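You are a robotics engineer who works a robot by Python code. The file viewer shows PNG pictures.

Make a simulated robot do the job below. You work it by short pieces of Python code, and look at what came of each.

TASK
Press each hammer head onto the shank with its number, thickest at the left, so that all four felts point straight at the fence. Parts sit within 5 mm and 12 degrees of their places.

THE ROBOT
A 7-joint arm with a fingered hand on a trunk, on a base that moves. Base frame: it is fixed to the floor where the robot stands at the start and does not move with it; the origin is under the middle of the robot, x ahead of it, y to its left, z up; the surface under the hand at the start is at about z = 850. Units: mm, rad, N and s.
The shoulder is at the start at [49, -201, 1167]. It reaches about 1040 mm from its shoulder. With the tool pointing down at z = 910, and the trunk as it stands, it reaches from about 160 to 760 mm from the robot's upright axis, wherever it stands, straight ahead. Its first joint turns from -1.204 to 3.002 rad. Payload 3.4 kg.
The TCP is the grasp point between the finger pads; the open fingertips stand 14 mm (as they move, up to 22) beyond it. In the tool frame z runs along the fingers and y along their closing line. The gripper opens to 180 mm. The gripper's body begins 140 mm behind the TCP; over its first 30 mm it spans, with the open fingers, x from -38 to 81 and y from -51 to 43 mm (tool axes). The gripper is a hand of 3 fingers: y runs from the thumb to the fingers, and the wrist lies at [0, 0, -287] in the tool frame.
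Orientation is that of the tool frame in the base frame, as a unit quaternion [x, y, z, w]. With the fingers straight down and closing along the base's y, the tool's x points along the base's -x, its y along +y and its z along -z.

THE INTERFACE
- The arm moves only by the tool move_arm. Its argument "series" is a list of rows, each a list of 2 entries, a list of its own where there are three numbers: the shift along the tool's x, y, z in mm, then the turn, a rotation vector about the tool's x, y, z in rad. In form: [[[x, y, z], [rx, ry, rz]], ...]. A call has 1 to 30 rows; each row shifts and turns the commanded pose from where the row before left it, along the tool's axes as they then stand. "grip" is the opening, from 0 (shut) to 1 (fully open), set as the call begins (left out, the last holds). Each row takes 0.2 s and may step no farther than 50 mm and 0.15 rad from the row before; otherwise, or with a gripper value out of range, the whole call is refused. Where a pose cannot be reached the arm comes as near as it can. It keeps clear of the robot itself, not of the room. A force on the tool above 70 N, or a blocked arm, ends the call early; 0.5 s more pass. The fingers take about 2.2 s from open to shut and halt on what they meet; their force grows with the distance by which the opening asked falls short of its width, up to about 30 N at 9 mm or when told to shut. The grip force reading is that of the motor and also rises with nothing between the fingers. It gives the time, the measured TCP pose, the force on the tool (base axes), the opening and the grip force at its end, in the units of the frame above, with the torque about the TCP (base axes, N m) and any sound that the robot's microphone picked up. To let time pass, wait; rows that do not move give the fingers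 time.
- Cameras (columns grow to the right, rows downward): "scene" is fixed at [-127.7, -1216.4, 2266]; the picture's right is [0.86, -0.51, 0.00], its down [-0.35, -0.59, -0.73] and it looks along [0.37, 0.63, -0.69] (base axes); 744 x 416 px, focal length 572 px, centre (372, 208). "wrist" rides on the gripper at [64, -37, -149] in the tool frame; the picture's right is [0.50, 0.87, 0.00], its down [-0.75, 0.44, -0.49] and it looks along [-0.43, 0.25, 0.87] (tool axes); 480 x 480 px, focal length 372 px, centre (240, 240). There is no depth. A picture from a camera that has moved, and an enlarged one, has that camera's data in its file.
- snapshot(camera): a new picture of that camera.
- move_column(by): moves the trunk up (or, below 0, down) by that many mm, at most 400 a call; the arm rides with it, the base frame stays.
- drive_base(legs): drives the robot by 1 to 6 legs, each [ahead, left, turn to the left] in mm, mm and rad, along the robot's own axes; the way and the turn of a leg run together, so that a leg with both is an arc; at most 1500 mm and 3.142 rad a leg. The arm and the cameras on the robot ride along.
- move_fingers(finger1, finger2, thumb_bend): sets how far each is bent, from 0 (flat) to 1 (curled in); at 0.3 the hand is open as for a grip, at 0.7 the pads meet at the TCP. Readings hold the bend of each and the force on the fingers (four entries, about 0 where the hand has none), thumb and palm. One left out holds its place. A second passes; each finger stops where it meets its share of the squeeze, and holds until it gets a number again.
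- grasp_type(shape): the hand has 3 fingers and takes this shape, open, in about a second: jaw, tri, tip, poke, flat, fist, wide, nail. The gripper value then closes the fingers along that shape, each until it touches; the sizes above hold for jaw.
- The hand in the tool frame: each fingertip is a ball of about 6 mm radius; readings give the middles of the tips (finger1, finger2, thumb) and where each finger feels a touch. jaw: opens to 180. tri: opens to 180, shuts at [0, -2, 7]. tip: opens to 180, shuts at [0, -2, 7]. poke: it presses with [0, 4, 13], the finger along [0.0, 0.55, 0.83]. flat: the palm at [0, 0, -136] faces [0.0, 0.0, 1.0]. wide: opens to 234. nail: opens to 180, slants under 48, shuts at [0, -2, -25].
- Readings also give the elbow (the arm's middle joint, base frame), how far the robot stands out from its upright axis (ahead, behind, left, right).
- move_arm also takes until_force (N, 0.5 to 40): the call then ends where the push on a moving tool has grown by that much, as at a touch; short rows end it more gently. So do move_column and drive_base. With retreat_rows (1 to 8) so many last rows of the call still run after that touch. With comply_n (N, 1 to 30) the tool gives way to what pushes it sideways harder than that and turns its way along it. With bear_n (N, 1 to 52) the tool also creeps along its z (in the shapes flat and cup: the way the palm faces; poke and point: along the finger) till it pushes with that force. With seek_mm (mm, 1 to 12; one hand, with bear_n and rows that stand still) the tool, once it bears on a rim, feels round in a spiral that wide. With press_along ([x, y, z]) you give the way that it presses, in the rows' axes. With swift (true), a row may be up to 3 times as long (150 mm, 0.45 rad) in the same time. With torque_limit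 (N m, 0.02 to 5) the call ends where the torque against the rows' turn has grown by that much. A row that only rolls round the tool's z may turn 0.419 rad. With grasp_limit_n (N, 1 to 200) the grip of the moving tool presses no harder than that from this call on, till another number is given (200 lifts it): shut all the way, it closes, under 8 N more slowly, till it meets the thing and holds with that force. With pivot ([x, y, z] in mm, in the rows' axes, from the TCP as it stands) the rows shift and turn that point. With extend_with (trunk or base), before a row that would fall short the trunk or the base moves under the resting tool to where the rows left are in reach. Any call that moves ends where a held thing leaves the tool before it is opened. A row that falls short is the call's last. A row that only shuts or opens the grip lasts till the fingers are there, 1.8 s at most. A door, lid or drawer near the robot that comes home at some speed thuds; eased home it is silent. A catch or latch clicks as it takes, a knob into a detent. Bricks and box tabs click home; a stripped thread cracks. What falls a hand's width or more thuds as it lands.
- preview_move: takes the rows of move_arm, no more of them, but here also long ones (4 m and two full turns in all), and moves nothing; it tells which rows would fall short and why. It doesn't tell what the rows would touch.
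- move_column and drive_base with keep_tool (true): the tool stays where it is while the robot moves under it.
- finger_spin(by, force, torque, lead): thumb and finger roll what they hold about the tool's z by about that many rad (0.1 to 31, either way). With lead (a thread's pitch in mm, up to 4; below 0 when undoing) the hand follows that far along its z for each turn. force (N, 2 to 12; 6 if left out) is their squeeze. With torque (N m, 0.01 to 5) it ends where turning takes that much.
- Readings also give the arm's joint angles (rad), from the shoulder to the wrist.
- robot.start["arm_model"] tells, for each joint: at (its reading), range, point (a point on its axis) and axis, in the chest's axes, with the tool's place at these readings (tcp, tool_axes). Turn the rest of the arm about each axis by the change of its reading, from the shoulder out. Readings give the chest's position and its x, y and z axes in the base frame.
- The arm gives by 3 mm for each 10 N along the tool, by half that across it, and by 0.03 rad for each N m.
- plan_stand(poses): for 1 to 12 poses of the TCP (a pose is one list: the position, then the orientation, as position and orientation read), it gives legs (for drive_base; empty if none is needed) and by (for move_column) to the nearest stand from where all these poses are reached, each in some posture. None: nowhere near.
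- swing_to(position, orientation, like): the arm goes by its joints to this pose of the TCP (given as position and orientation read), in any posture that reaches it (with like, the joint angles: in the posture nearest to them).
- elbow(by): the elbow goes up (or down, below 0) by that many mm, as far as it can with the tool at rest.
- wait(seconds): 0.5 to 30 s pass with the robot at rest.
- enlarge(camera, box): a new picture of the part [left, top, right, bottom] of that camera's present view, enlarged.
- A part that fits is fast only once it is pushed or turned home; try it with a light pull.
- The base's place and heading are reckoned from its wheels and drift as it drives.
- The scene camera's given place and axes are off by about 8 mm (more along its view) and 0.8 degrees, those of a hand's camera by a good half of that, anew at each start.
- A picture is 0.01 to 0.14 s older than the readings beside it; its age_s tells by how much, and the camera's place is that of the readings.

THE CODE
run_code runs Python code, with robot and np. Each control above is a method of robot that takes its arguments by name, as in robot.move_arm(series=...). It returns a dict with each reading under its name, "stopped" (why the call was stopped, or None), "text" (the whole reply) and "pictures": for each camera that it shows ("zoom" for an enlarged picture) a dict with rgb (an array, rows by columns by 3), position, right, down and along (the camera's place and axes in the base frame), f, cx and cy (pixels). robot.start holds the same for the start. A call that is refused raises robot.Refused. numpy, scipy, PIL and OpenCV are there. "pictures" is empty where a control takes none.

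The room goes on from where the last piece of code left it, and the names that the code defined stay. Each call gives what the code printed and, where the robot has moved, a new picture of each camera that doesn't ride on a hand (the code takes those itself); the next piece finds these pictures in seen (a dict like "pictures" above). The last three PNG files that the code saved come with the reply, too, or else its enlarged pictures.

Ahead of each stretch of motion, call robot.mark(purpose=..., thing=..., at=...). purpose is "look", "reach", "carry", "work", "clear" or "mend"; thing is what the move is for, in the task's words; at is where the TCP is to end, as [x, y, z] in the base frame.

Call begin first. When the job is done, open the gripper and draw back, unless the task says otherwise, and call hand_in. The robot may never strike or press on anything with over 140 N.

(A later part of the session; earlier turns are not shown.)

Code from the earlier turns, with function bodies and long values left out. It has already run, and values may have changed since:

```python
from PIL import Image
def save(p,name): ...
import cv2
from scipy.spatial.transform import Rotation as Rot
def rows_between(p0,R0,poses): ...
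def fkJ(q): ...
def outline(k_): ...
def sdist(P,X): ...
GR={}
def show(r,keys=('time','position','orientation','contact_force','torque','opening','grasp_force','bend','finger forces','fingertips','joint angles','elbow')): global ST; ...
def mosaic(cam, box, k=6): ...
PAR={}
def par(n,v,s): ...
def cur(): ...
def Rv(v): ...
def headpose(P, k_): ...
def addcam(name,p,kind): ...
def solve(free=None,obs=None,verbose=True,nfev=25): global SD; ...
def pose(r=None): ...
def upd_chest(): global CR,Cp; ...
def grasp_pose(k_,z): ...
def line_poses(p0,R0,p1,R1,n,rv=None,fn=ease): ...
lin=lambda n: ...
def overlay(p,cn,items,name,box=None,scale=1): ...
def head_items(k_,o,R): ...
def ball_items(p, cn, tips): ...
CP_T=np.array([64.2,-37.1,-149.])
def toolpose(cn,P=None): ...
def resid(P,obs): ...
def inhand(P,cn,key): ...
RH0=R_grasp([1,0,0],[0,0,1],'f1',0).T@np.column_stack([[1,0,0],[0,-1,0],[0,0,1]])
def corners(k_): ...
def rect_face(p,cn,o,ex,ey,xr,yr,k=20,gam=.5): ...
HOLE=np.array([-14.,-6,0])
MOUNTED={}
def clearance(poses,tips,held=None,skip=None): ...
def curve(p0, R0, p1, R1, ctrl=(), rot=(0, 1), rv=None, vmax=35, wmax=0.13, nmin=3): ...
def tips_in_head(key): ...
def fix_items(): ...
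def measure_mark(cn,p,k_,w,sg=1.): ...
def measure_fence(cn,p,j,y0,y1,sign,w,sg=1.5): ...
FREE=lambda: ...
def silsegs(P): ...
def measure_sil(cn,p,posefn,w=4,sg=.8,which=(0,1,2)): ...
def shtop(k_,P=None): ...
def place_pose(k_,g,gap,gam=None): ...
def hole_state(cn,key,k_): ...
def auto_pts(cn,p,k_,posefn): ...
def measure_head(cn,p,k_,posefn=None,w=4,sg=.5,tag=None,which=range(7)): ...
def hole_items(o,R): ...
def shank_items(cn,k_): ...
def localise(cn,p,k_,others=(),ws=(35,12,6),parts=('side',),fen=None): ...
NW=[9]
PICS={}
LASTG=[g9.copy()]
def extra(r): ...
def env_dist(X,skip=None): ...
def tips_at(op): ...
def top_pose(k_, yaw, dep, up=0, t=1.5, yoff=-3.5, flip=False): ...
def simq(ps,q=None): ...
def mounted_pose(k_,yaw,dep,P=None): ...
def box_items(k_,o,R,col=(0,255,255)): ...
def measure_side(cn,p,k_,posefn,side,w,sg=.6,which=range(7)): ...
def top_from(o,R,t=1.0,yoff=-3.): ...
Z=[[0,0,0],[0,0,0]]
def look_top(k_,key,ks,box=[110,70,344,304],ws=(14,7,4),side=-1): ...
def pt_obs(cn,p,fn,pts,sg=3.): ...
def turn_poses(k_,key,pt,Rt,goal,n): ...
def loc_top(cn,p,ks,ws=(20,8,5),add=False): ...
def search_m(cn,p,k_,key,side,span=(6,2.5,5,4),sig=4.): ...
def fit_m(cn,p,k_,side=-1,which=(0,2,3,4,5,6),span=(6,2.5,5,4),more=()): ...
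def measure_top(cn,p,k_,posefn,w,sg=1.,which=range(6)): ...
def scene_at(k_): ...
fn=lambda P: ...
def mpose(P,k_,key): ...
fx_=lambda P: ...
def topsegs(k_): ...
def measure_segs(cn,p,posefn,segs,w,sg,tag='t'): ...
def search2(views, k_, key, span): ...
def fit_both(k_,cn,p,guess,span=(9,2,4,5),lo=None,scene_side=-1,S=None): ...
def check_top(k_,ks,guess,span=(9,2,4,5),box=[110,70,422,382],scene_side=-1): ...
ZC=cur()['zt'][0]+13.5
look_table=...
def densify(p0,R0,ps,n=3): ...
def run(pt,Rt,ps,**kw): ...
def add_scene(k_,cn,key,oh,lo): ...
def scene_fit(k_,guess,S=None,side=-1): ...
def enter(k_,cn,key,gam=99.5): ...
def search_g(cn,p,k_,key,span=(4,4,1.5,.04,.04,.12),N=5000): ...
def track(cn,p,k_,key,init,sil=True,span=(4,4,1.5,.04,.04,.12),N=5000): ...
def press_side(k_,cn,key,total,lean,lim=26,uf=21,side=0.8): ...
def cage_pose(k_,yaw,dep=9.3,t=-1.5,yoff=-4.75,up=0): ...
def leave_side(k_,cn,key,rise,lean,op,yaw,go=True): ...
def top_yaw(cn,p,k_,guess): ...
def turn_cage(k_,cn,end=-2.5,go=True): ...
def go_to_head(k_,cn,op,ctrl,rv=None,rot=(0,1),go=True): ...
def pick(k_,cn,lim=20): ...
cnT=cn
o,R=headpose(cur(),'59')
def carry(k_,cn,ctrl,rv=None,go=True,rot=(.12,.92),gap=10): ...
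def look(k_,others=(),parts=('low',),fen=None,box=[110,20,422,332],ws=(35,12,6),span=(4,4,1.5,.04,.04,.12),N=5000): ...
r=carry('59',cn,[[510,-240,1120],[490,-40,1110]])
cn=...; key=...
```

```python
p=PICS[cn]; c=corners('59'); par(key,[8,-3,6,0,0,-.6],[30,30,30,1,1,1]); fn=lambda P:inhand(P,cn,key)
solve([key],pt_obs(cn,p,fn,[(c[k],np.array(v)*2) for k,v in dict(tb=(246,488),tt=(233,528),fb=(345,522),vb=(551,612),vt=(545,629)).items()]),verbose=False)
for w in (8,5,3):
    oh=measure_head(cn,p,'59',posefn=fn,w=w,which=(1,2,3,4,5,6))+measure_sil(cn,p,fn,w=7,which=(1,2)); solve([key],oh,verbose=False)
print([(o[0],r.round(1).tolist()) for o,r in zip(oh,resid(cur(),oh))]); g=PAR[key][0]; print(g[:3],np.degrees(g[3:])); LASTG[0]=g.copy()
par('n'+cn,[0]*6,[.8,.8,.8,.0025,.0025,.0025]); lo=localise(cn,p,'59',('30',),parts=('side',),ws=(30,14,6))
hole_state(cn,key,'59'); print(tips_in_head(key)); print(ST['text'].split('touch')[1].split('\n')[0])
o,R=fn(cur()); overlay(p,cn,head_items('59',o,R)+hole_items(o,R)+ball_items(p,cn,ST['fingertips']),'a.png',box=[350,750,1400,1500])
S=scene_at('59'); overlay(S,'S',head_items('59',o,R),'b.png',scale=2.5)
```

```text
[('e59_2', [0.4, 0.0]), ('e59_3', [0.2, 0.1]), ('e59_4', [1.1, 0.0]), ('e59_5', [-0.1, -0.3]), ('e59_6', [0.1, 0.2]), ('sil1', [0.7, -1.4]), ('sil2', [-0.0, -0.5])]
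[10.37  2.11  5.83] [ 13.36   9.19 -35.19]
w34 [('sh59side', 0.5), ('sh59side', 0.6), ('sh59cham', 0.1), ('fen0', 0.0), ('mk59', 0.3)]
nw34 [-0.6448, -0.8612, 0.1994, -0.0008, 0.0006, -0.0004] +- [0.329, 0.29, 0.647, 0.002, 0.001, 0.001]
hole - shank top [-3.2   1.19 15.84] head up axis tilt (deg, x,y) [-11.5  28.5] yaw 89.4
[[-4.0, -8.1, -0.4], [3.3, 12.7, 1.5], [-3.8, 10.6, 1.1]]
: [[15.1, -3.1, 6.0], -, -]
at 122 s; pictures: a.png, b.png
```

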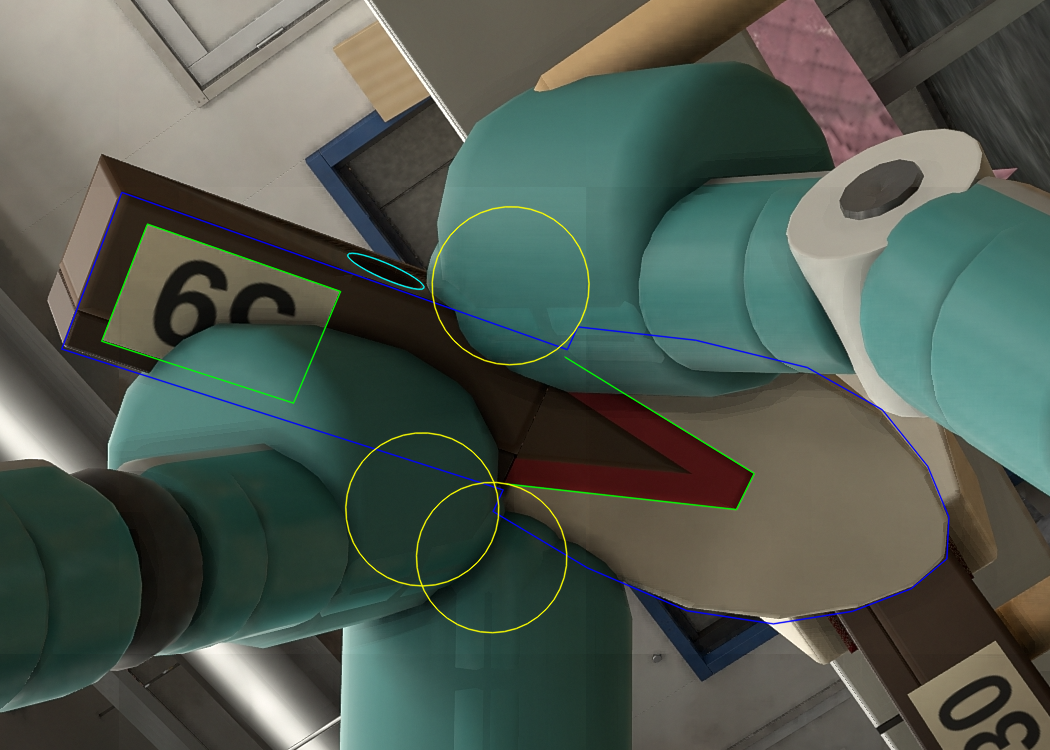

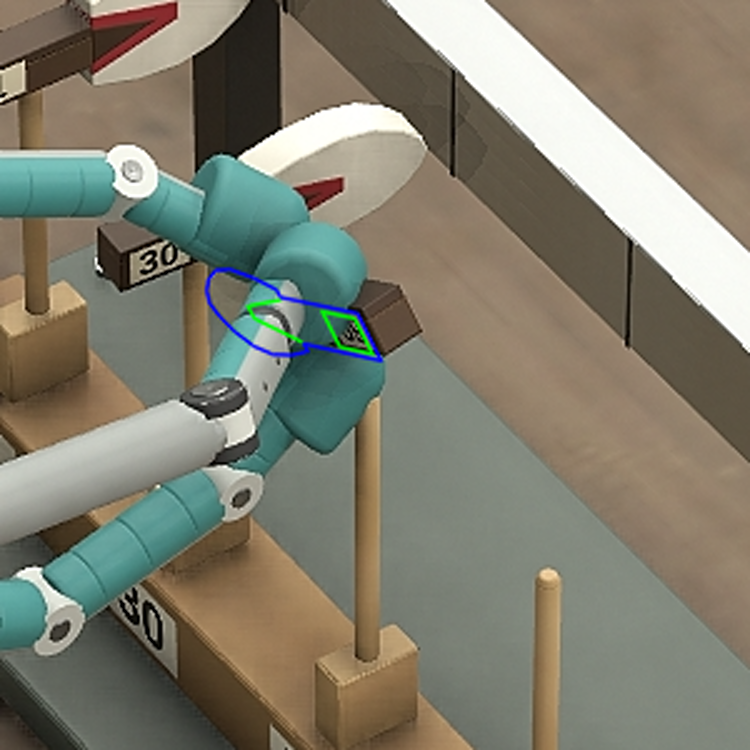

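```python
pt,Rt=toolpose(cn); g=LASTG[0]; upd_chest()
for gam in (90,100,110):
    pP,RP=place_pose('59',g,10,gam=gam); pE,RE=place_pose('59',g,-9.5,gam=gam)
    ps=curve(pt,Rt,pP,RP,wmax=.1); q,m=simq(ps+[(pE,RE)])
    print(gam,pP,RP[:,2],'turn',np.degrees(Rot.from_matrix(RP@Rt.T).as_rotvec()),q,m,'wrist',fkJ(q)[2][4:].round().tolist(),'cam',pE+RE@CP_T)
    print('   ',clearance(densify(pt,Rt,ps),ST['fingertips'],('59',g)),clearance([(pE,RE)],ST['fingertips'],('59',g),skip='59'),robot.preview_move(series=rows_between(pt,Rt,ps+[(pE,RE)]))['text'].split('\n')[0])
```

```text
90 [ 558.12    8.19 1018.63] [ 0.95  0.28 -0.17] turn [30.3  11.57 -2.18] [ 1.13  1.14 -2.06  1.9  -1.08 -0.87  0.96] 0.44 wrist [[201.0, -275.0, 1166.0], [286.0, -71.0, 1047.0], [338.0, -56.0, 1038.0]] cam [414.34 -64.39 957.21]
    {'shank59': 2, 'head30': 9, 'shank30': 11, 'shank88': 45} {'head30': 9, 'shank30': 11, 'shank88': 43, 'rail': 52} every row is in reach
100 [ 556.5     7.38 1018.63] [ 0.88  0.44 -0.17] turn [29.2  14.18  7.55] [ 1.21  1.2  -2.07  1.8  -1.41 -0.66  1.27] 0.44 wrist [[204.0, -300.0, 1187.0], [302.0, -118.0, 1047.0], [351.0, -94.0, 1038.0]] cam [427.5  -89.07 957.21]
    {'shank59': 3, 'head30': 9, 'shank30': 12, 'shank88': 43} {'head30': 10, 'shank30': 12, 'shank88': 34, 'rail': 52} every row is in reach
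110 [ 555.04    6.3  1018.63] [ 0.8   0.58 -0.17] turn [27.94 16.72 17.28] [ 1.36  1.2  -2.14  1.69 -1.85 -0.58  1.72] 0.43 wrist [[220.0, -315.0, 1213.0], [326.0, -161.0, 1047.0], [370.0, -129.0, 1038.0]] cam [ 444.75 -111.08  957.21]
    {'shank59': 2, 'head30': 10, 'shank30': 13, 'shank88': 35} {'head30': 12, 'shank30': 18, 'shank88': 24, 'rail': 52} every row is in reach
at 122 s; pictures: scene
```

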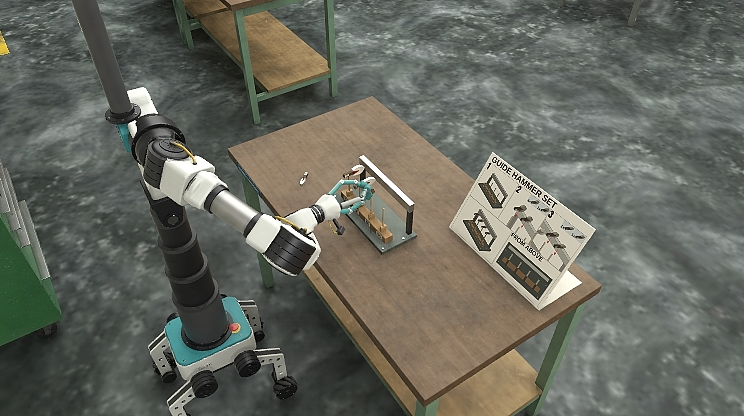

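```python
pP,RP=place_pose('59',g,10,gam=93); ps=curve(pt,Rt,pP,RP,ctrl=[(pt+pP)/2+[0,0,5]],wmax=.12)
robot.mark(purpose='carry',thing='hammer head 59',at=[float(x) for x in pP-[0,0,19]])
r=run(pt,Rt,ps); show(r); extra(r)
cn,key,d,oh,lo=look('59',('30',),parts=('side',),ws=(50,14,6),span=(4,4,2,.08,.08,.2),N=30000); d=add_scene('59',cn,key,oh,lo); print(tips_in_head(key))
```

```text
stopped: None
  time 123.8
  position [559.5, 8.8, 1017.5]
  orientation [-0.084, 0.758, 0.142, 0.631]
  contact_force [0.6, 0.1, -0.9]
  torque [0.0, -0.01, 0.03]
  opening 15.3
  grasp_force 16.1
  bend [0.67, 0.71, 0.78]
  finger forces [15.3, 0.0, 0.1, 0.0, 0.1, 0.1]
  fingertips [[17.9, -2.8, 6.7], [-1.5, 7.0, 3.0], [-0.1, -0.2, 2.1]]
  joint angles [1.176, 1.194, -2.054, 1.918, -1.133, -0.785, 0.988]
  elbow [133.3, -328.1, 1267.5]
[]
g35 edges 7 rms 0.31 pos [10.32  2.18  5.98] rot(a,h,n) [ 13.27   9.04 -35.25]
w35 [('sh59side', 0.5), ('sh59side', 0.4), ('sh59cham', 0.2), ('sh59cham', 0.2), ('fen0', 0.2), ('sh30low', 0.9), ('sh30low', 0.4), ('mk30', 1.2), ('mk59', 0.2)]
nw35 [-0.4129, 0.2101, 0.2986, -0.0025, 0.0008, -0.0003] +- [0.174, 0.271, 0.194, 0.001, 0.001, 0.001]
hole - shank top [1.72 0.92 9.43] head up axis tilt (deg, x,y) [-0.3  0. ] yaw 93.1
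scene edges 3 [ 0.2 -0.3 -0.8  0.5 -0.7 -0.7]
hole - shank top [2.31 1.19 9.56] head up axis tilt (deg, x,y) [-0.2  0.1] yaw 93.5
[[-4.3, -8.2, 0.2], [3.0, 12.5, 2.0], [-4.1, 10.5, 1.7]]
at 124 s; pictures: scene, a.png, b.png
```

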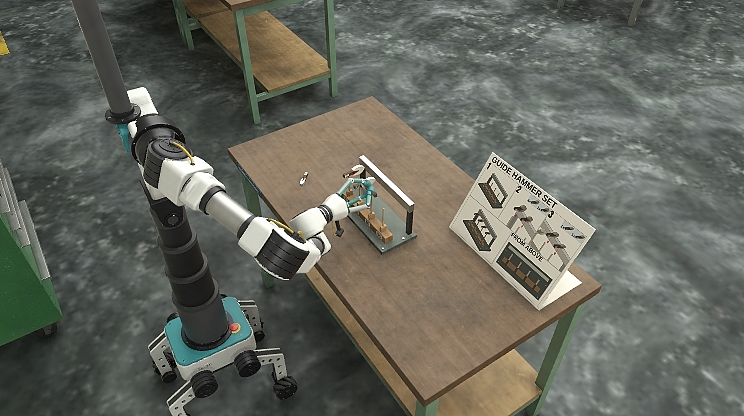

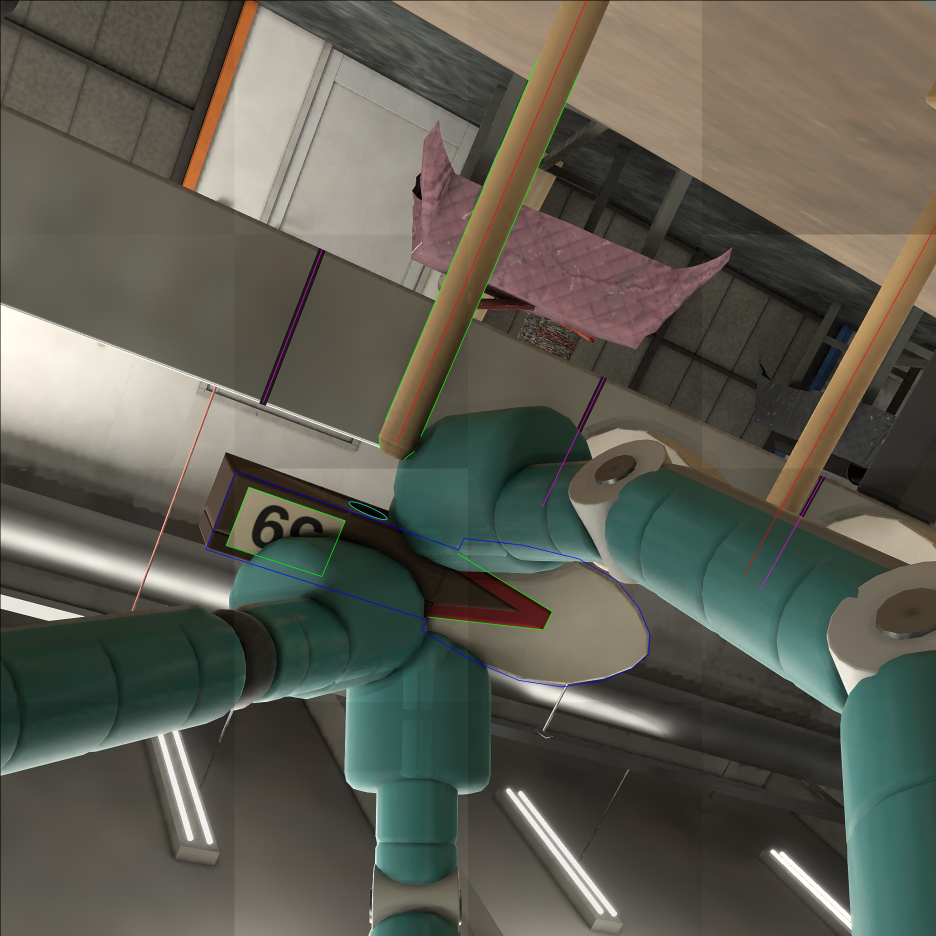

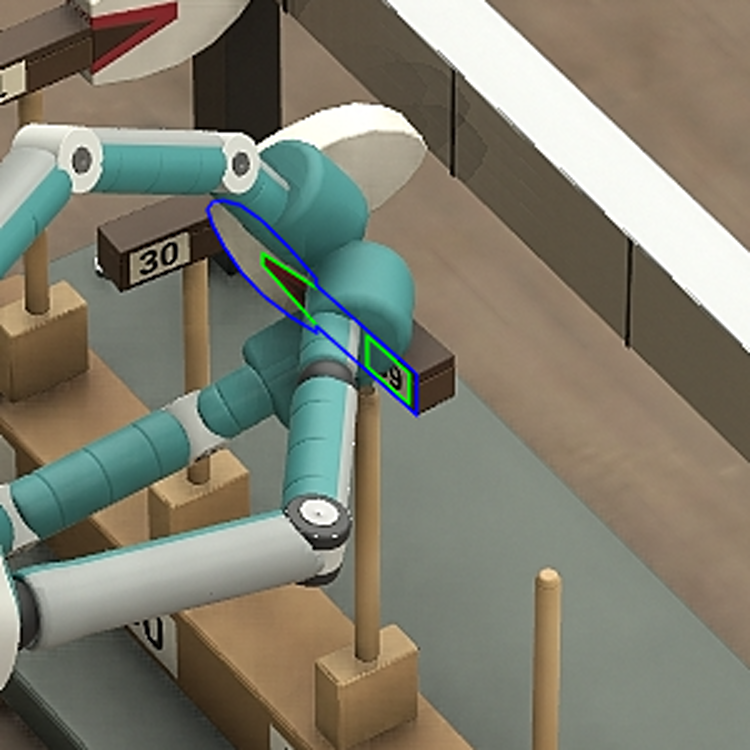

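```python
def enter(k_,cn,key,gam=99.5,bias=(0,0,0)):
    pt,Rt=toolpose(cn); pP,RP=place_pose(k_,PAR[key][0],3.0,gam=gam); pP=pP+bias; print('move',pP-pt,np.degrees(Rot.from_matrix(RP@Rt.T).as_rotvec()))
    ps=line_poses(pt,Rt,pP+[0,0,1.5],RP,3,fn=lin)+[(pP-[0,0,1.1*i],RP) for i in range(0,9)]
    r=robot.move_arm(series=rows_between(pt,Rt,ps),until_force=3.0); show(r); extra(r); return r
r=enter('59',cn,key,gam=93.4,bias=np.array([.25,.1,0]))
cn,key,d,oh,lo=look('59',('30',)); print(tips_in_head(key))
```

```text
move [-1.99 -1.11 -6.54] [ 0.08  0.18 -0.12]
stopped: stopped in row 11: the force on the tool changed by as much as was asked; the commanded pose now lies on the row's line, as far along as the tool got
  time 126.4
  position [556.2, 7.8, 1006.7]
  orientation [-0.084, 0.759, 0.142, 0.63]
  contact_force [0.6, -1.1, -0.2]
  torque [0.01, 0.01, 0.01]
  opening 15.3
  grasp_force 16.0
  bend [0.67, 0.71, 0.78]
  finger forces [16.2, 0.1, 0.0, 0.1, 0.0, 0.1]
  fingertips [[17.8, -4.7, 5.8], [-1.5, 7.0, 3.0], [-0.1, -0.2, 2.1]]
  joint angles [1.152, 1.183, -2.053, 1.897, -1.152, -0.798, 1.004]
  elbow [132.6, -325.3, 1267.4]
[]
g36 edges 7 rms 0.33 pos [10.51  1.82  5.92] rot(a,h,n) [ 13.49  10.68 -35.47]
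w36 [('sh59low', 0.4), ('sh59low', 0.5), ('fen0', 0.1), ('sh30low', 0.5), ('sh30low', 0.7), ('mk59', 0.1)]
nw36 [-1.0342, 0.2885, -0.0681, -0.001, -0.0009, -0.0004] +- [0.239, 0.422, 0.213, 0.002, 0.001, 0.001]
hole - shank top [-0.91 -0.24 -1.24] head up axis tilt (deg, x,y) [0.  0.5] yaw 91.5
[[-5.8, -7.9, -0.0], [3.4, 12.9, 1.7], [-3.7, 10.8, 1.2]]
at 126 s; pictures: scene, a.png
```

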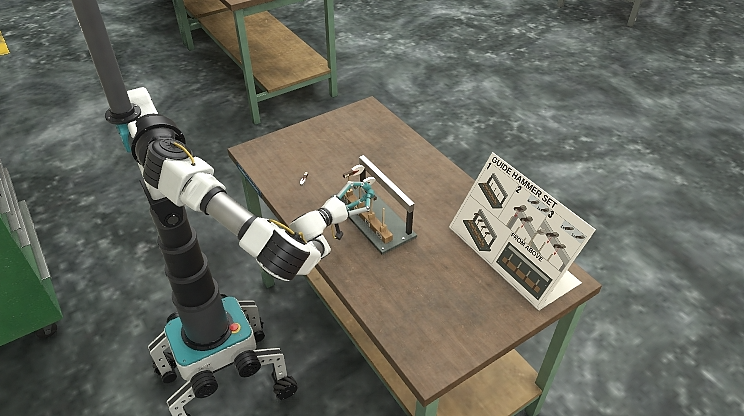

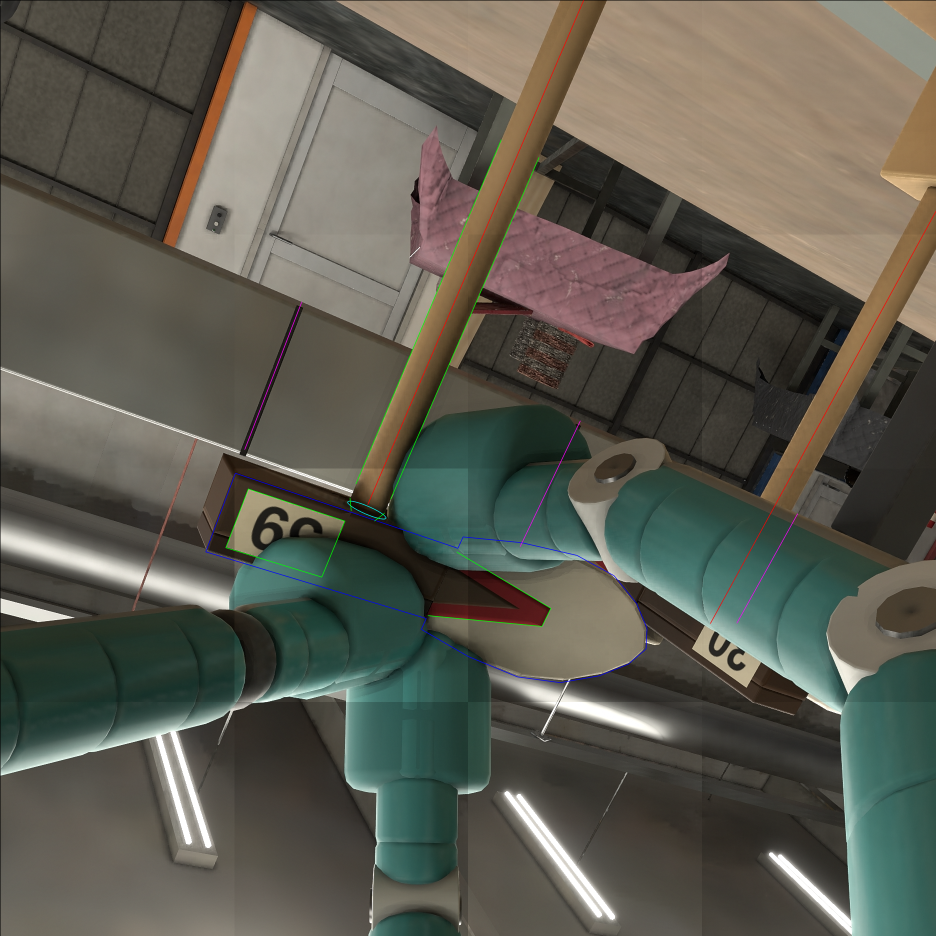

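```python
def press_side(k_,cn,key,total,lean,lim=None,uf=21,shift=(0,0,0)):
    pt,Rt=toolpose(cn); o,R=inhand(cur(),cn,key); c=o+R@HOLE; a=R[:,0]*[1,1,0]; a/=np.linalg.norm(a); ax=np.cross(a,[0,0,1.])
    n=int(np.ceil(total/1.6)); ps=[(pt+shift,Rt)] if np.any(shift) else []
    for t in lin(n):
        Q=Rv(ax*np.radians(lean)*min(1,t*1.2)); ps.append((c+Q@(pt-c)-[0,0,total*t]+shift,Q@Rt))
    ps+=[ps[-1]]*2
    robot.mark(purpose='work',thing='hammer head '+k_,at=[float(x) for x in pt-[0,0,6.5]])
    r=robot.move_arm(series=rows_between(pt,Rt,ps),until_force=uf,**({} if lim is None else dict(grip=0,grasp_limit_n=lim))); show(r); extra(r); return r
r=press_side('59',cn,key,10,2.0,uf=12,shift=np.array([.8,.4,0]))
cn,key,d,oh,lo=look('59',('30',),span=(4,4,2,.08,.08,.2),N=20000); print(tips_in_head(key))
```

```text
stopped: None
  time 128.6
  position [557.0, 6.5, 1004.2]
  orientation [-0.073, 0.754, 0.154, 0.634]
  contact_force [-3.5, -1.9, 10.7]
  torque [-0.12, 0.02, -0.05]
  opening 15.2
  grasp_force 15.5
  bend [0.67, 0.71, 0.79]
  finger forces [16.0, 0.0, 0.0, 0.0, 32.0, 0.0]
  fingertips [[17.8, -4.7, 5.8], [-1.5, 7.0, 3.0], [0.7, 0.1, 0.9]]
  joint angles [1.134, 1.173, -2.042, 1.868, -1.189, -0.806, 1.07]
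  elbow [133.5, -322.5, 1263.8]
['mean force: [-3.14, -2.03, 10.46]']
g37 edges 7 rms 0.45 pos [10.62  2.28  5.67] rot(a,h,n) [ 14.32  11.97 -36.38]
w37 [('sh59low', 1.5), ('sh59low', 0.8), ('fen0', 0.2), ('sh30low', 0.5), ('sh30low', 0.7), ('mk59', 0.1)]
nw37 [0.2702, 0.0461, -0.4081, 0.0006, 0.0002, -0.0005] +- [0.233, 0.427, 0.214, 0.002, 0.001, 0.001]
hole - shank top [-0.86 -0.2  -5.38] head up axis tilt (deg, x,y) [-0.8 -0.4] yaw 90.0
[[-6.0, -8.0, -0.4], [2.7, 12.9, 1.3], [-4.3, 10.2, 2.1]]
at 129 s; pictures: scene, a.png
```

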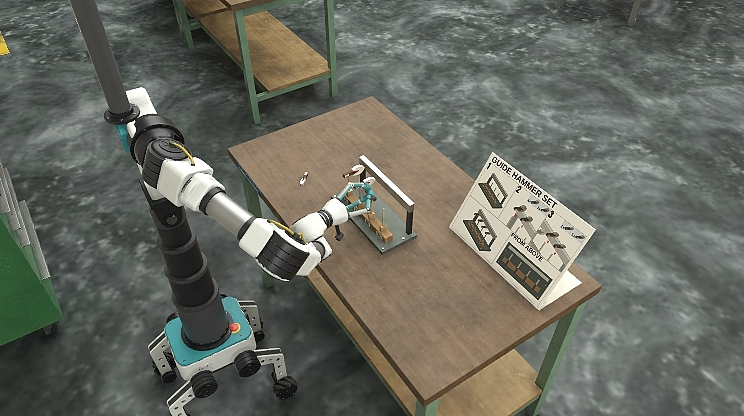

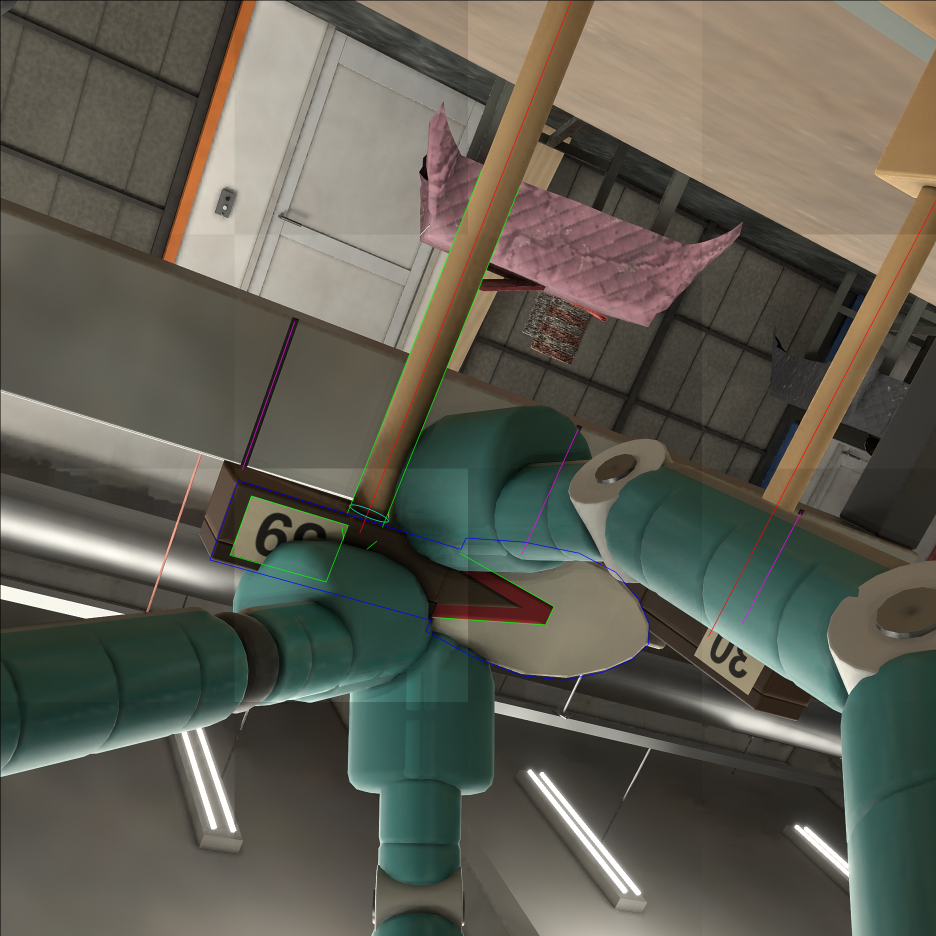

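```python
r=press_side('59',cn,key,8.0,0.5,uf=12,shift=np.array([-1.5,-.8,0]))
cn,key,d,oh,lo=look('59',('30',),span=(4,4,2,.08,.08,.2),N=20000); print(tips_in_head(key))
```

```text
stopped: None
  time 130.4
  position [556.3, 6.4, 998.8]
  orientation [-0.071, 0.753, 0.156, 0.635]
  contact_force [-0.8, -0.6, 16.4]
  torque [-0.17, -0.03, -0.01]
  opening 15.1
  grasp_force 16.0
  bend [0.67, 0.71, 0.79]
  finger forces [16.1, 0.0, 0.1, 0.0, 37.1, 0.0]
  fingertips [[17.1, -3.5, 6.3], [-2.1, 8.2, 2.9], [-1.0, 0.9, 0.6]]
  joint angles [1.122, 1.164, -2.037, 1.852, -1.204, -0.815, 1.094]
  elbow [137.7, -320.4, 1259.7]
['mean force: [-0.64, -1.03, 15.64]', 'heard: snap']
g38 edges 7 rms 0.4 pos [10.64  2.53  5.89] rot(a,h,n) [ 16.43  11.45 -37.39]
w38 [('sh59low', 1.9), ('sh59low', 1.2), ('sh30low', 0.4), ('sh30low', 0.7), ('mk59', 0.4)]
nw38 [-0.5202, -0.197, -0.0499, -0.0003, 0.0013, -0.0013] +- [0.339, 0.707, 0.309, 0.002, 0.001, 0.001]
hole - shank top [-0.76 -0.23 -8.9 ] head up axis tilt (deg, x,y) [-3.3 -0.2] yaw 89.7
[[-5.0, -7.3, -0.3], [3.3, 13.8, 1.2], [-4.2, 12.0, 1.9]]
at 130 s; pictures: scene, a.png
```

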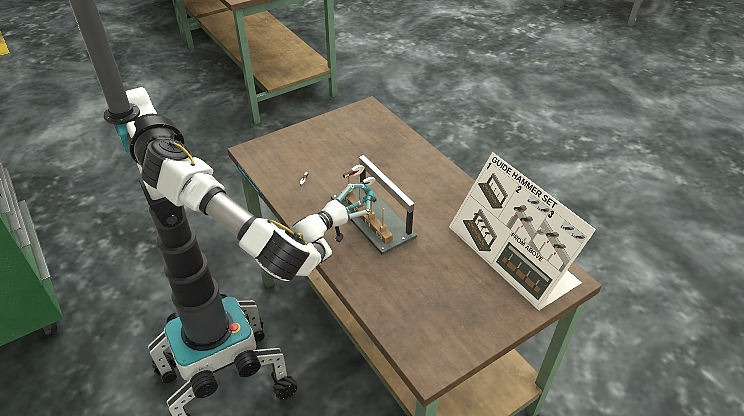

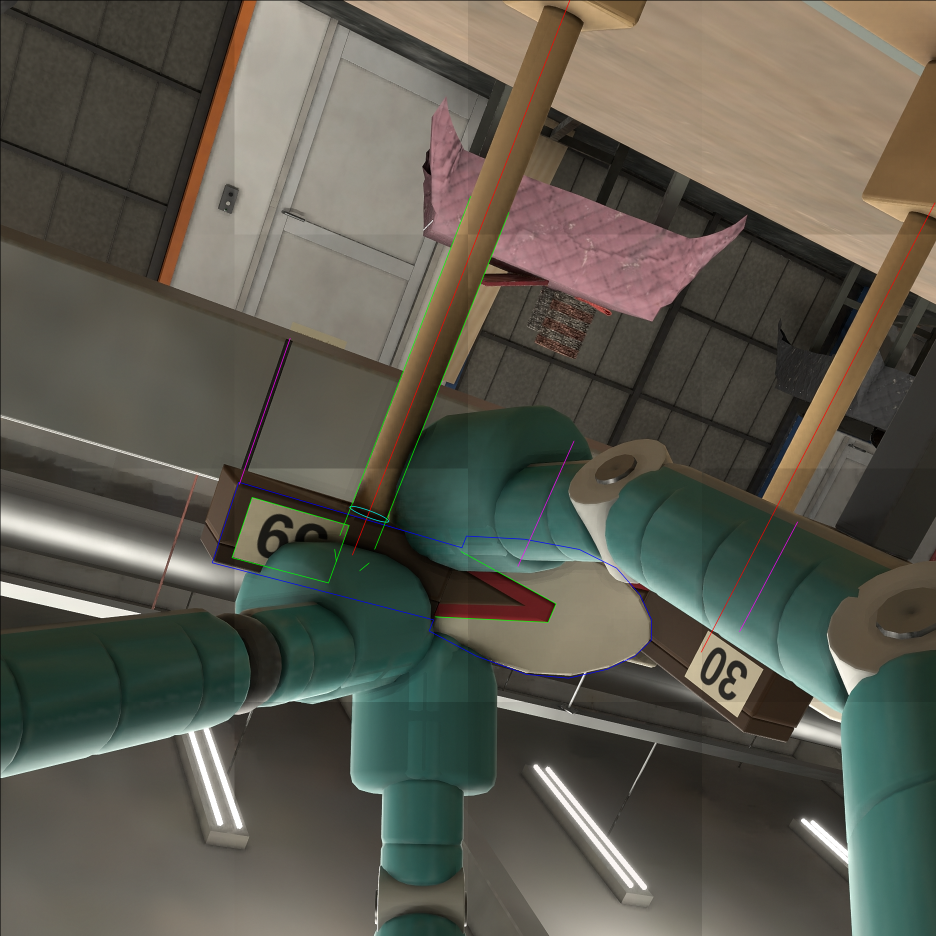

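```python
g=LASTG[0]; Rh=RH0@Rv(g[3:]); O=outline('59')
for op in (20,30,40,50,60,70):
    T=[(np.array(t)-g[:3])@Rh for t in tips_at(op)]; print(op,[t.round(1).tolist() for t in T],[round(sdist(O,t[:2])[0]-6.2,1) for t in T])
print('tool origin in head',(np.array([0,0,7])-g[:3])@Rh)
```

```text
20 [[5.9, -2.5, 1.0], [3.0, 24.3, -5.5], [-18.5, 7.1, -8.0]] [np.float64(0.4), np.float64(9.2), np.float64(-5.1)]
30 [[8.7, -6.2, 2.6], [5.0, 28.9, -5.9], [-23.3, 6.3, -9.2]] [np.float64(-2.7), np.float64(13.3), np.float64(-5.9)]
40 [[11.5, -10.0, 4.3], [6.9, 33.5, -6.3], [-28.1, 5.5, -10.4]] [np.float64(-6.0), np.float64(17.4), np.float64(-5.7)]
50 [[14.4, -13.8, 5.9], [8.9, 38.1, -6.7], [-32.9, 4.7, -11.7]] [np.float64(-2.9), np.float64(21.8), np.float64(-4.9)]
60 [[17.2, -17.6, 7.5], [10.8, 42.7, -7.1], [-37.7, 3.9, -12.9]] [np.float64(0.6), np.float64(26.2), np.float64(-4.5)]
70 [[20.0, -21.4, 9.1], [12.8, 47.3, -7.5], [-42.4, 3.1, -14.1]] [np.float64(4.2), np.float64(30.6), np.float64(0.2)]
tool origin in head [-3.21  9.66 -4.15]
at 130 s; pictures: none, as the robot has not moved
```

```python
def reroll(cn,key,dang,centre,rise,n=3):
    pt,Rt=toolpose(cn); o,R=inhand(cur(),cn,key); c0=pt+Rt@[0,0,7]; h0=(c0-o)@R; ps=[]
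    c1=o+R@np.array([centre[0],centre[1],h0[2]+centre[2]])
    for t in lin(n):
        Rn=Rt@Rv([0,0,np.radians(dang)*t]); ps.append((c0+(c1-c0)*t-Rn@[0,0,7]+[0,0,rise*min(1,1.5*t)],Rn))
    g=PAR[key][0]; Rh=ps[-1][1].T@R; print('head in hand after',np.degrees(Rot.from_matrix(RH0.T@Rh).as_rotvec()),'centre',h0)
    return pt,Rt,ps,np.r_[ps[-1][1].T@(o-ps[-1][0]+[0,0,rise]),Rot.from_matrix(RH0.T@Rh).as_rotvec()]
pt,Rt,ps,gn=reroll(cn,key,-17,(-2.9,7.6,.5),6.0)
assert abs(gn[5])<abs(LASTG[0][5])
robot.mark(purpose='clear',thing='hammer head 59',at=[float(x) for x in pt-Rt[:,2]*26])
r=robot.move_arm(series=rows_between(pt,Rt,ps)+[Z]*2); show(r); extra(r)
LASTG[0]=(gn+LASTG[0])/2
cn,key,d,oh,lo=look('59',('30',),span=(5,5,2,.08,.08,.25),N=40000); print(tips_in_head(key))
```

```text
head in hand after [ 14.38  13.58 -20.57] centre [-3.21  9.66 -4.15]
stopped: None
  time 131.6
  position [555.9, 7.9, 997.4]
  orientation [-0.179, 0.737, 0.065, 0.649]
  contact_force [-0.9, 2.3, 4.4]
  torque [0.16, 0.03, -0.03]
  opening 15.7
  grasp_force 16.2
  bend [0.66, 0.71, 0.78]
  finger forces [18.2, 0.0, 0.0, 0.0, 24.3, 0.1]
  fingertips [[17.4, -2.0, 6.6], [-3.3, 7.6, 3.0], [0.3, -0.3, 2.4]]
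  joint angles [1.129, 1.164, -2.049, 1.855, -1.204, -0.815, 0.806]
  elbow [135.9, -321.4, 1260.7]
['mean force: [-1.21, 2.71, 5.27]']
g39 edges 7 rms 0.39 pos [10.13  2.72  5.62] rot(a,h,n) [ 11.83  13.2  -31.38]
w39 [('sh59low', 0.6), ('sh59low', 0.5), ('fen0', 0.2), ('sh30low', 0.1), ('sh30low', 0.2), ('mk59', 0.3)]
nw39 [-0.9865, -1.1124, 0.2324, 0.0007, -0.0, -0.0004] +- [0.304, 0.386, 0.199, 0.002, 0.001, 0.001]
hole - shank top [-0.89 -1.33 -9.79] head up axis tilt (deg, x,y) [-2.6 10.2] yaw 91.5
[[-4.2, -7.6, -1.2], [3.9, 13.9, 1.9], [-3.9, 10.0, 0.9]]
at 132 s; pictures: scene, a.png
```

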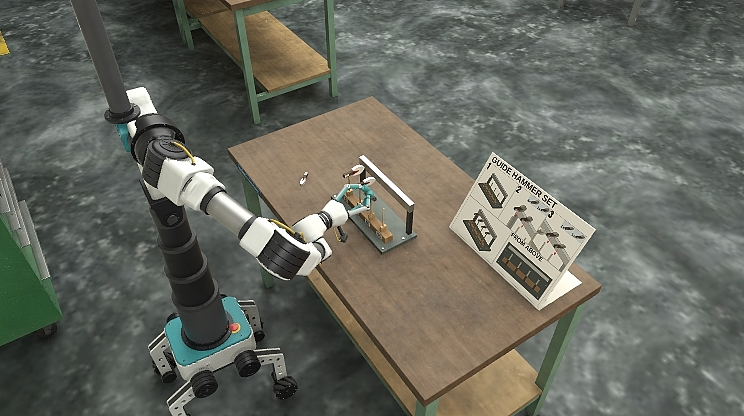

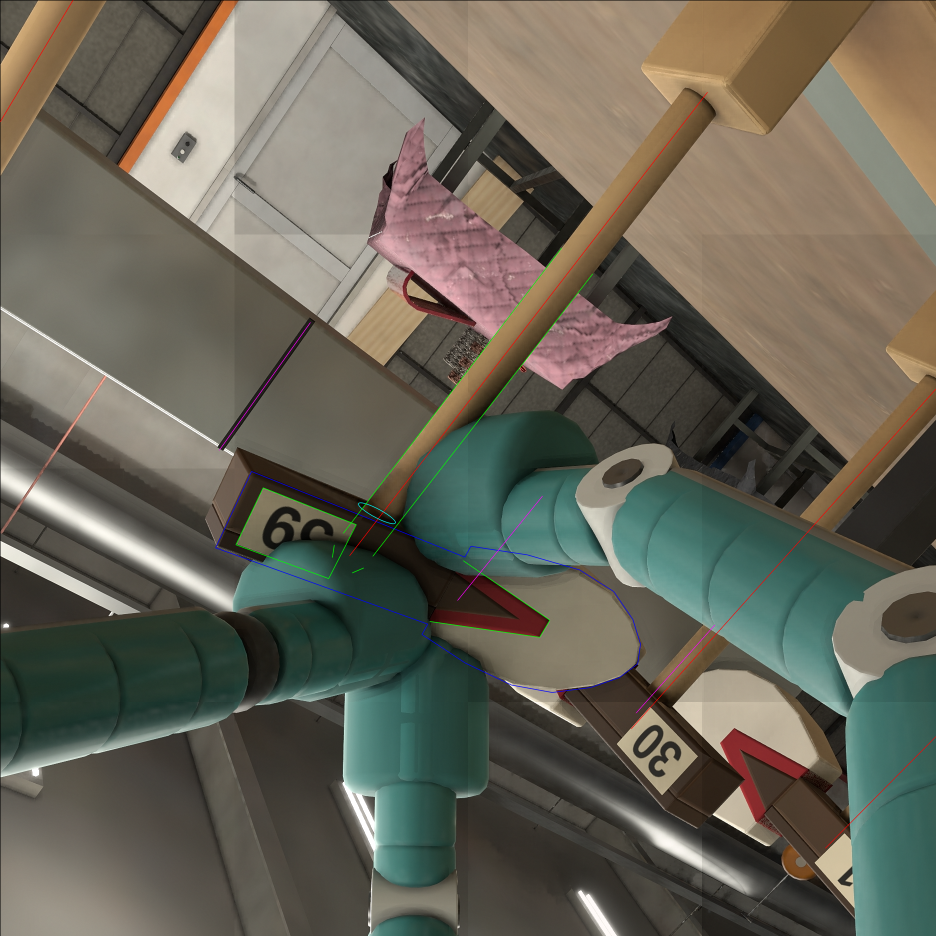

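```python
pt,Rt=toolpose(cn); c0=pt+Rt@[0,0,7]; oL,RL=mounted_pose('59',91,9.3); print('centre in level head',(c0-oL)@RL)
ps=[]
for a_ in (-6,-12,-15):
    Rn=Rt@Rv([0,0,np.radians(a_)]); ps.append((c0-Rn@[0,0,7]+[0,1.0*a_/-15,0],Rn))
for (p_,R_),op in zip(ps,(24,42,54)):
    T=[(p_+[0,0,-3]+R_@np.array(t)-oL)@RL for t in tips_at(op)]; print(op,[t.round(1).tolist() for t in T])
r=robot.move_arm(series=rows_between(pt,Rt,ps)+[Z],grip=54/180); show(r); extra(r)
R_=pose()[1]; LASTG[0]=np.r_[R_.T@(oL-pose()[0]),Rot.from_matrix(RH0.T@R_.T@RL).as_rotvec()]
cn,key,d,oh,lo=look('59',('30',),span=(4,4,3,.1,.15,.2),N=40000); print(tips_in_head(key))
```

```text
centre in level head [-0.9   6.95 -1.87]
24 [[3.6, -13.1, 1.9], [12.1, 16.8, -0.6], [-17.2, 8.2, -7.0]]
42 [[3.4, -22.3, 3.2], [20.5, 21.1, 0.9], [-24.3, 13.1, -9.8]]
54 [[2.7, -28.4, 3.9], [26.3, 23.6, 2.0], [-28.8, 16.7, -11.7]]
stopped: None
  time 134.0
  position [556.0, 6.2, 994.1]
  orientation [-0.275, 0.709, -0.022, 0.649]
  contact_force [0.5, 0.1, -0.2]
  torque [0.03, 0.02, 0.01]
  opening 54.7
  grasp_force 0.1
  bend [0.58, 0.58, 0.58]
  finger forces [0.0, 0.0, 0.1, 0.0, 0.1, 0.0]
  fingertips [[30.0, 16.9, 7.2], [-29.5, 17.5, 8.5], [-0.2, -34.8, 8.6]]
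  joint angles [1.131, 1.162, -2.059, 1.855, -1.201, -0.819, 0.539]
  elbow [140.8, -321.3, 1260.6]
[]
g40 edges 10 rms 1.03 pos [2.54 4.53 6.23] rot(a,h,n) [10.54 13.31 -9.41]
w40 [('sh59low', 0.4), ('sh59low', 0.3), ('fen0', 0.2), ('sh30low', 0.1), ('sh30low', 0.5), ('mk1', 0.3), ('mk30', 0.2), ('mk59', 0.1), ('mk88', 0.1)]
nw40 [0.0323, -0.1376, -0.0954, -0.0015, 0.001, 0.0014] +- [0.366, 0.292, 0.109, 0.001, 0.002, 0.001]
hole - shank top [-0.58 -0.62 -9.62] head up axis tilt (deg, x,y) [-1.5  3.4] yaw 92.2
[[1.5, -29.8, 4.4], [23.7, 25.2, -0.6], [-33.9, 15.0, -13.6]]
at 134 s; pictures: scene, a.png
```

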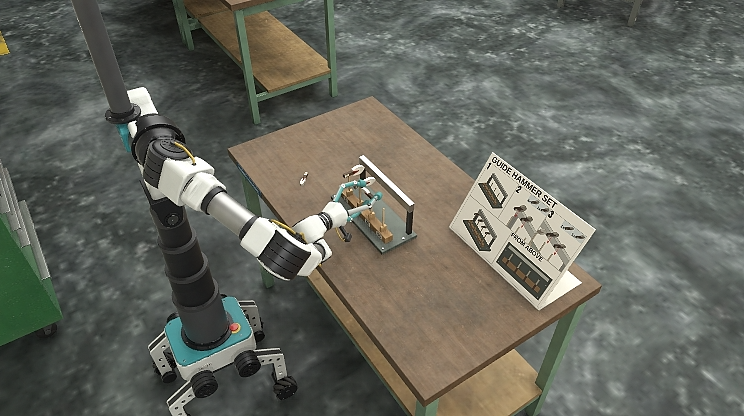

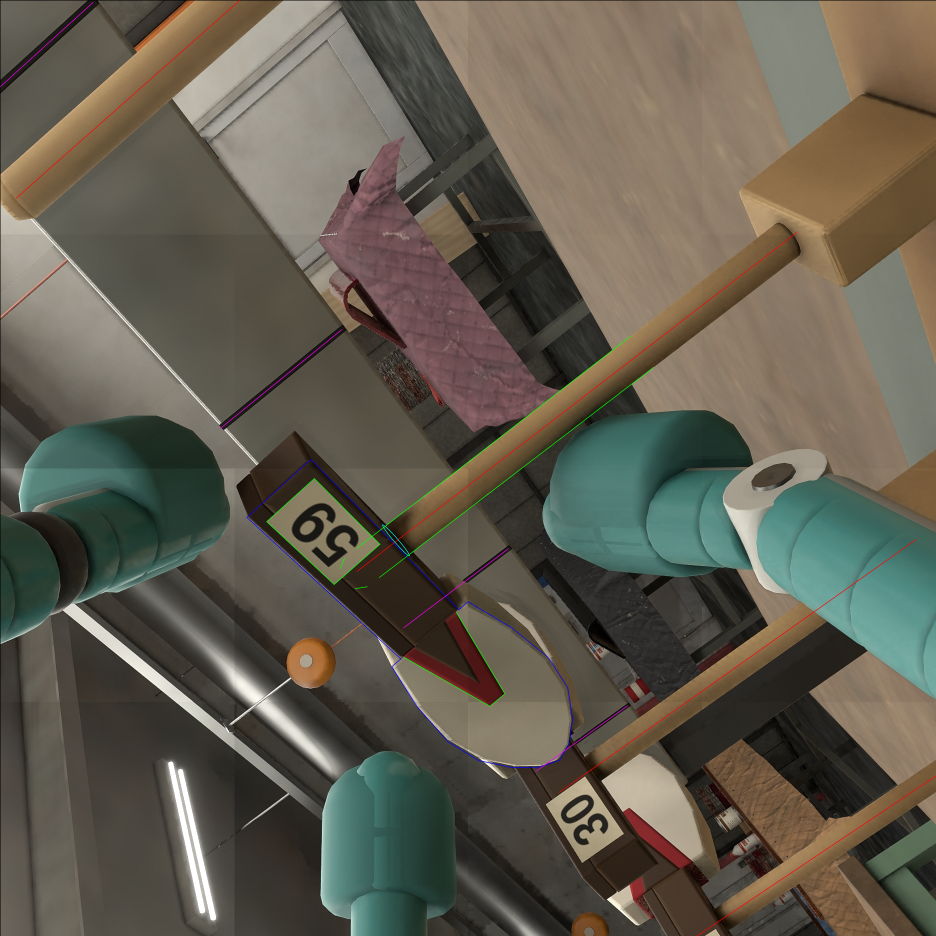

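```python
def to_top(k_,cn,yaw,op):
    p1,R1=toolpose(cn); MOUNTED[k_]=(yaw,9.3); pT,RT=cage_pose(k_,yaw,up=34); zt=R1[:,2]; pb=p1-zt*34+[0,0,2]
    ps1=[(p1-zt*5+[0,0,1],R1),(p1-zt*18+[0,0,2],R1),(pb,R1)]
    ps2=curve(pb,R1,pT,RT,ctrl=[pb+[-24,-4,15],pT+[-48,10,38]],rot=(.05,1))
    c1,c2=clearance(ps1[1:],tips_at(op)),clearance(densify(pb,R1,ps2),tips_at(op)); print(len(ps1+ps2),c1,c2)
    pv=robot.preview_move(series=rows_between(p1,R1,ps1+ps2+[cage_pose(k_,yaw),cage_pose(k_,yaw/2),cage_pose(k_,-4)]))['text']; print(pv)
    if not pv.startswith('every') or min(c2.values())<5: return
    robot.mark(purpose='reach',thing='hammer head '+k_,at=[float(x) for x in cage_pose(k_,yaw)[0]])
    r=robot.move_arm(series=rows_between(p1,R1,ps1+ps2)); show(r); extra(r); return r
r=to_top('59',cn,92,54)
if r: cn,p=check_top('59',('88',),[92,9.3,-3,0],span=(4,1.5,3,3),box=[84,20,396,332],scene_side=1)
```

```text
18 {'head59': 8, 'shank59': 14, 'shank88': 29, 'head30': 30} {'head59': 20, 'shank59': 30, 'fence': 31, 'shank88': 36}
every row is in reach
fingertips at the last pose, as now bent (base frame): [[532.0, 21.0, 987.0], [591.0, 20.0, 987.0], [562.0, -32.0, 987.0]]
stopped: None
  time 138.1
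  position [558.6, -1.2, 1028.4]
  orientation [0.741, -0.672, -0.001, -0.002]
  contact_force [0.1, 0.5, 0.6]
  torque [-0.01, 0.02, 0.02]
  opening 54.7
  grasp_force 0.0
  bend [0.58, 0.58, 0.58]
  finger forces [0.0, 0.1, 0.0, 0.1, 0.0, 0.0]
  fingertips [[28.1, 16.9, 7.9], [-29.0, 17.1, 7.0], [0.6, -34.5, 7.1]]
  joint angles [1.937, 0.705, -2.162, 1.77, 1.784, -1.182, -2.299]
  elbow [276.3, -208.3, 1448.1]
[]
w41 [('sh88side', 1.0), ('sh88side', 0.1), ('mk59', 0.5), ('scr', 4.7), ('scr', 4.1)]
nw41 [0.3036, 1.3826, 0.1292, 0.0009, -0.0017, -0.0029] +- [0.302, 0.45, 0.429, 0.001, 0.001, 0.002]
score 10.1 edges 17 rms 0.59 m59 [92.7571, 9.1968, -3.4109, 1.0079] +- [0.103, 0.24, 0.42, 0.3]
tips in head [[-42.2, 29.8, 20.7], [14.7, 34.3, 20.3], [-15.2, 31.5, -31.0]] tool [ 557.68   -0.32 1027.6 ] hand yaw 92.3
at 138 s; pictures: scene, a.png, b.png
```

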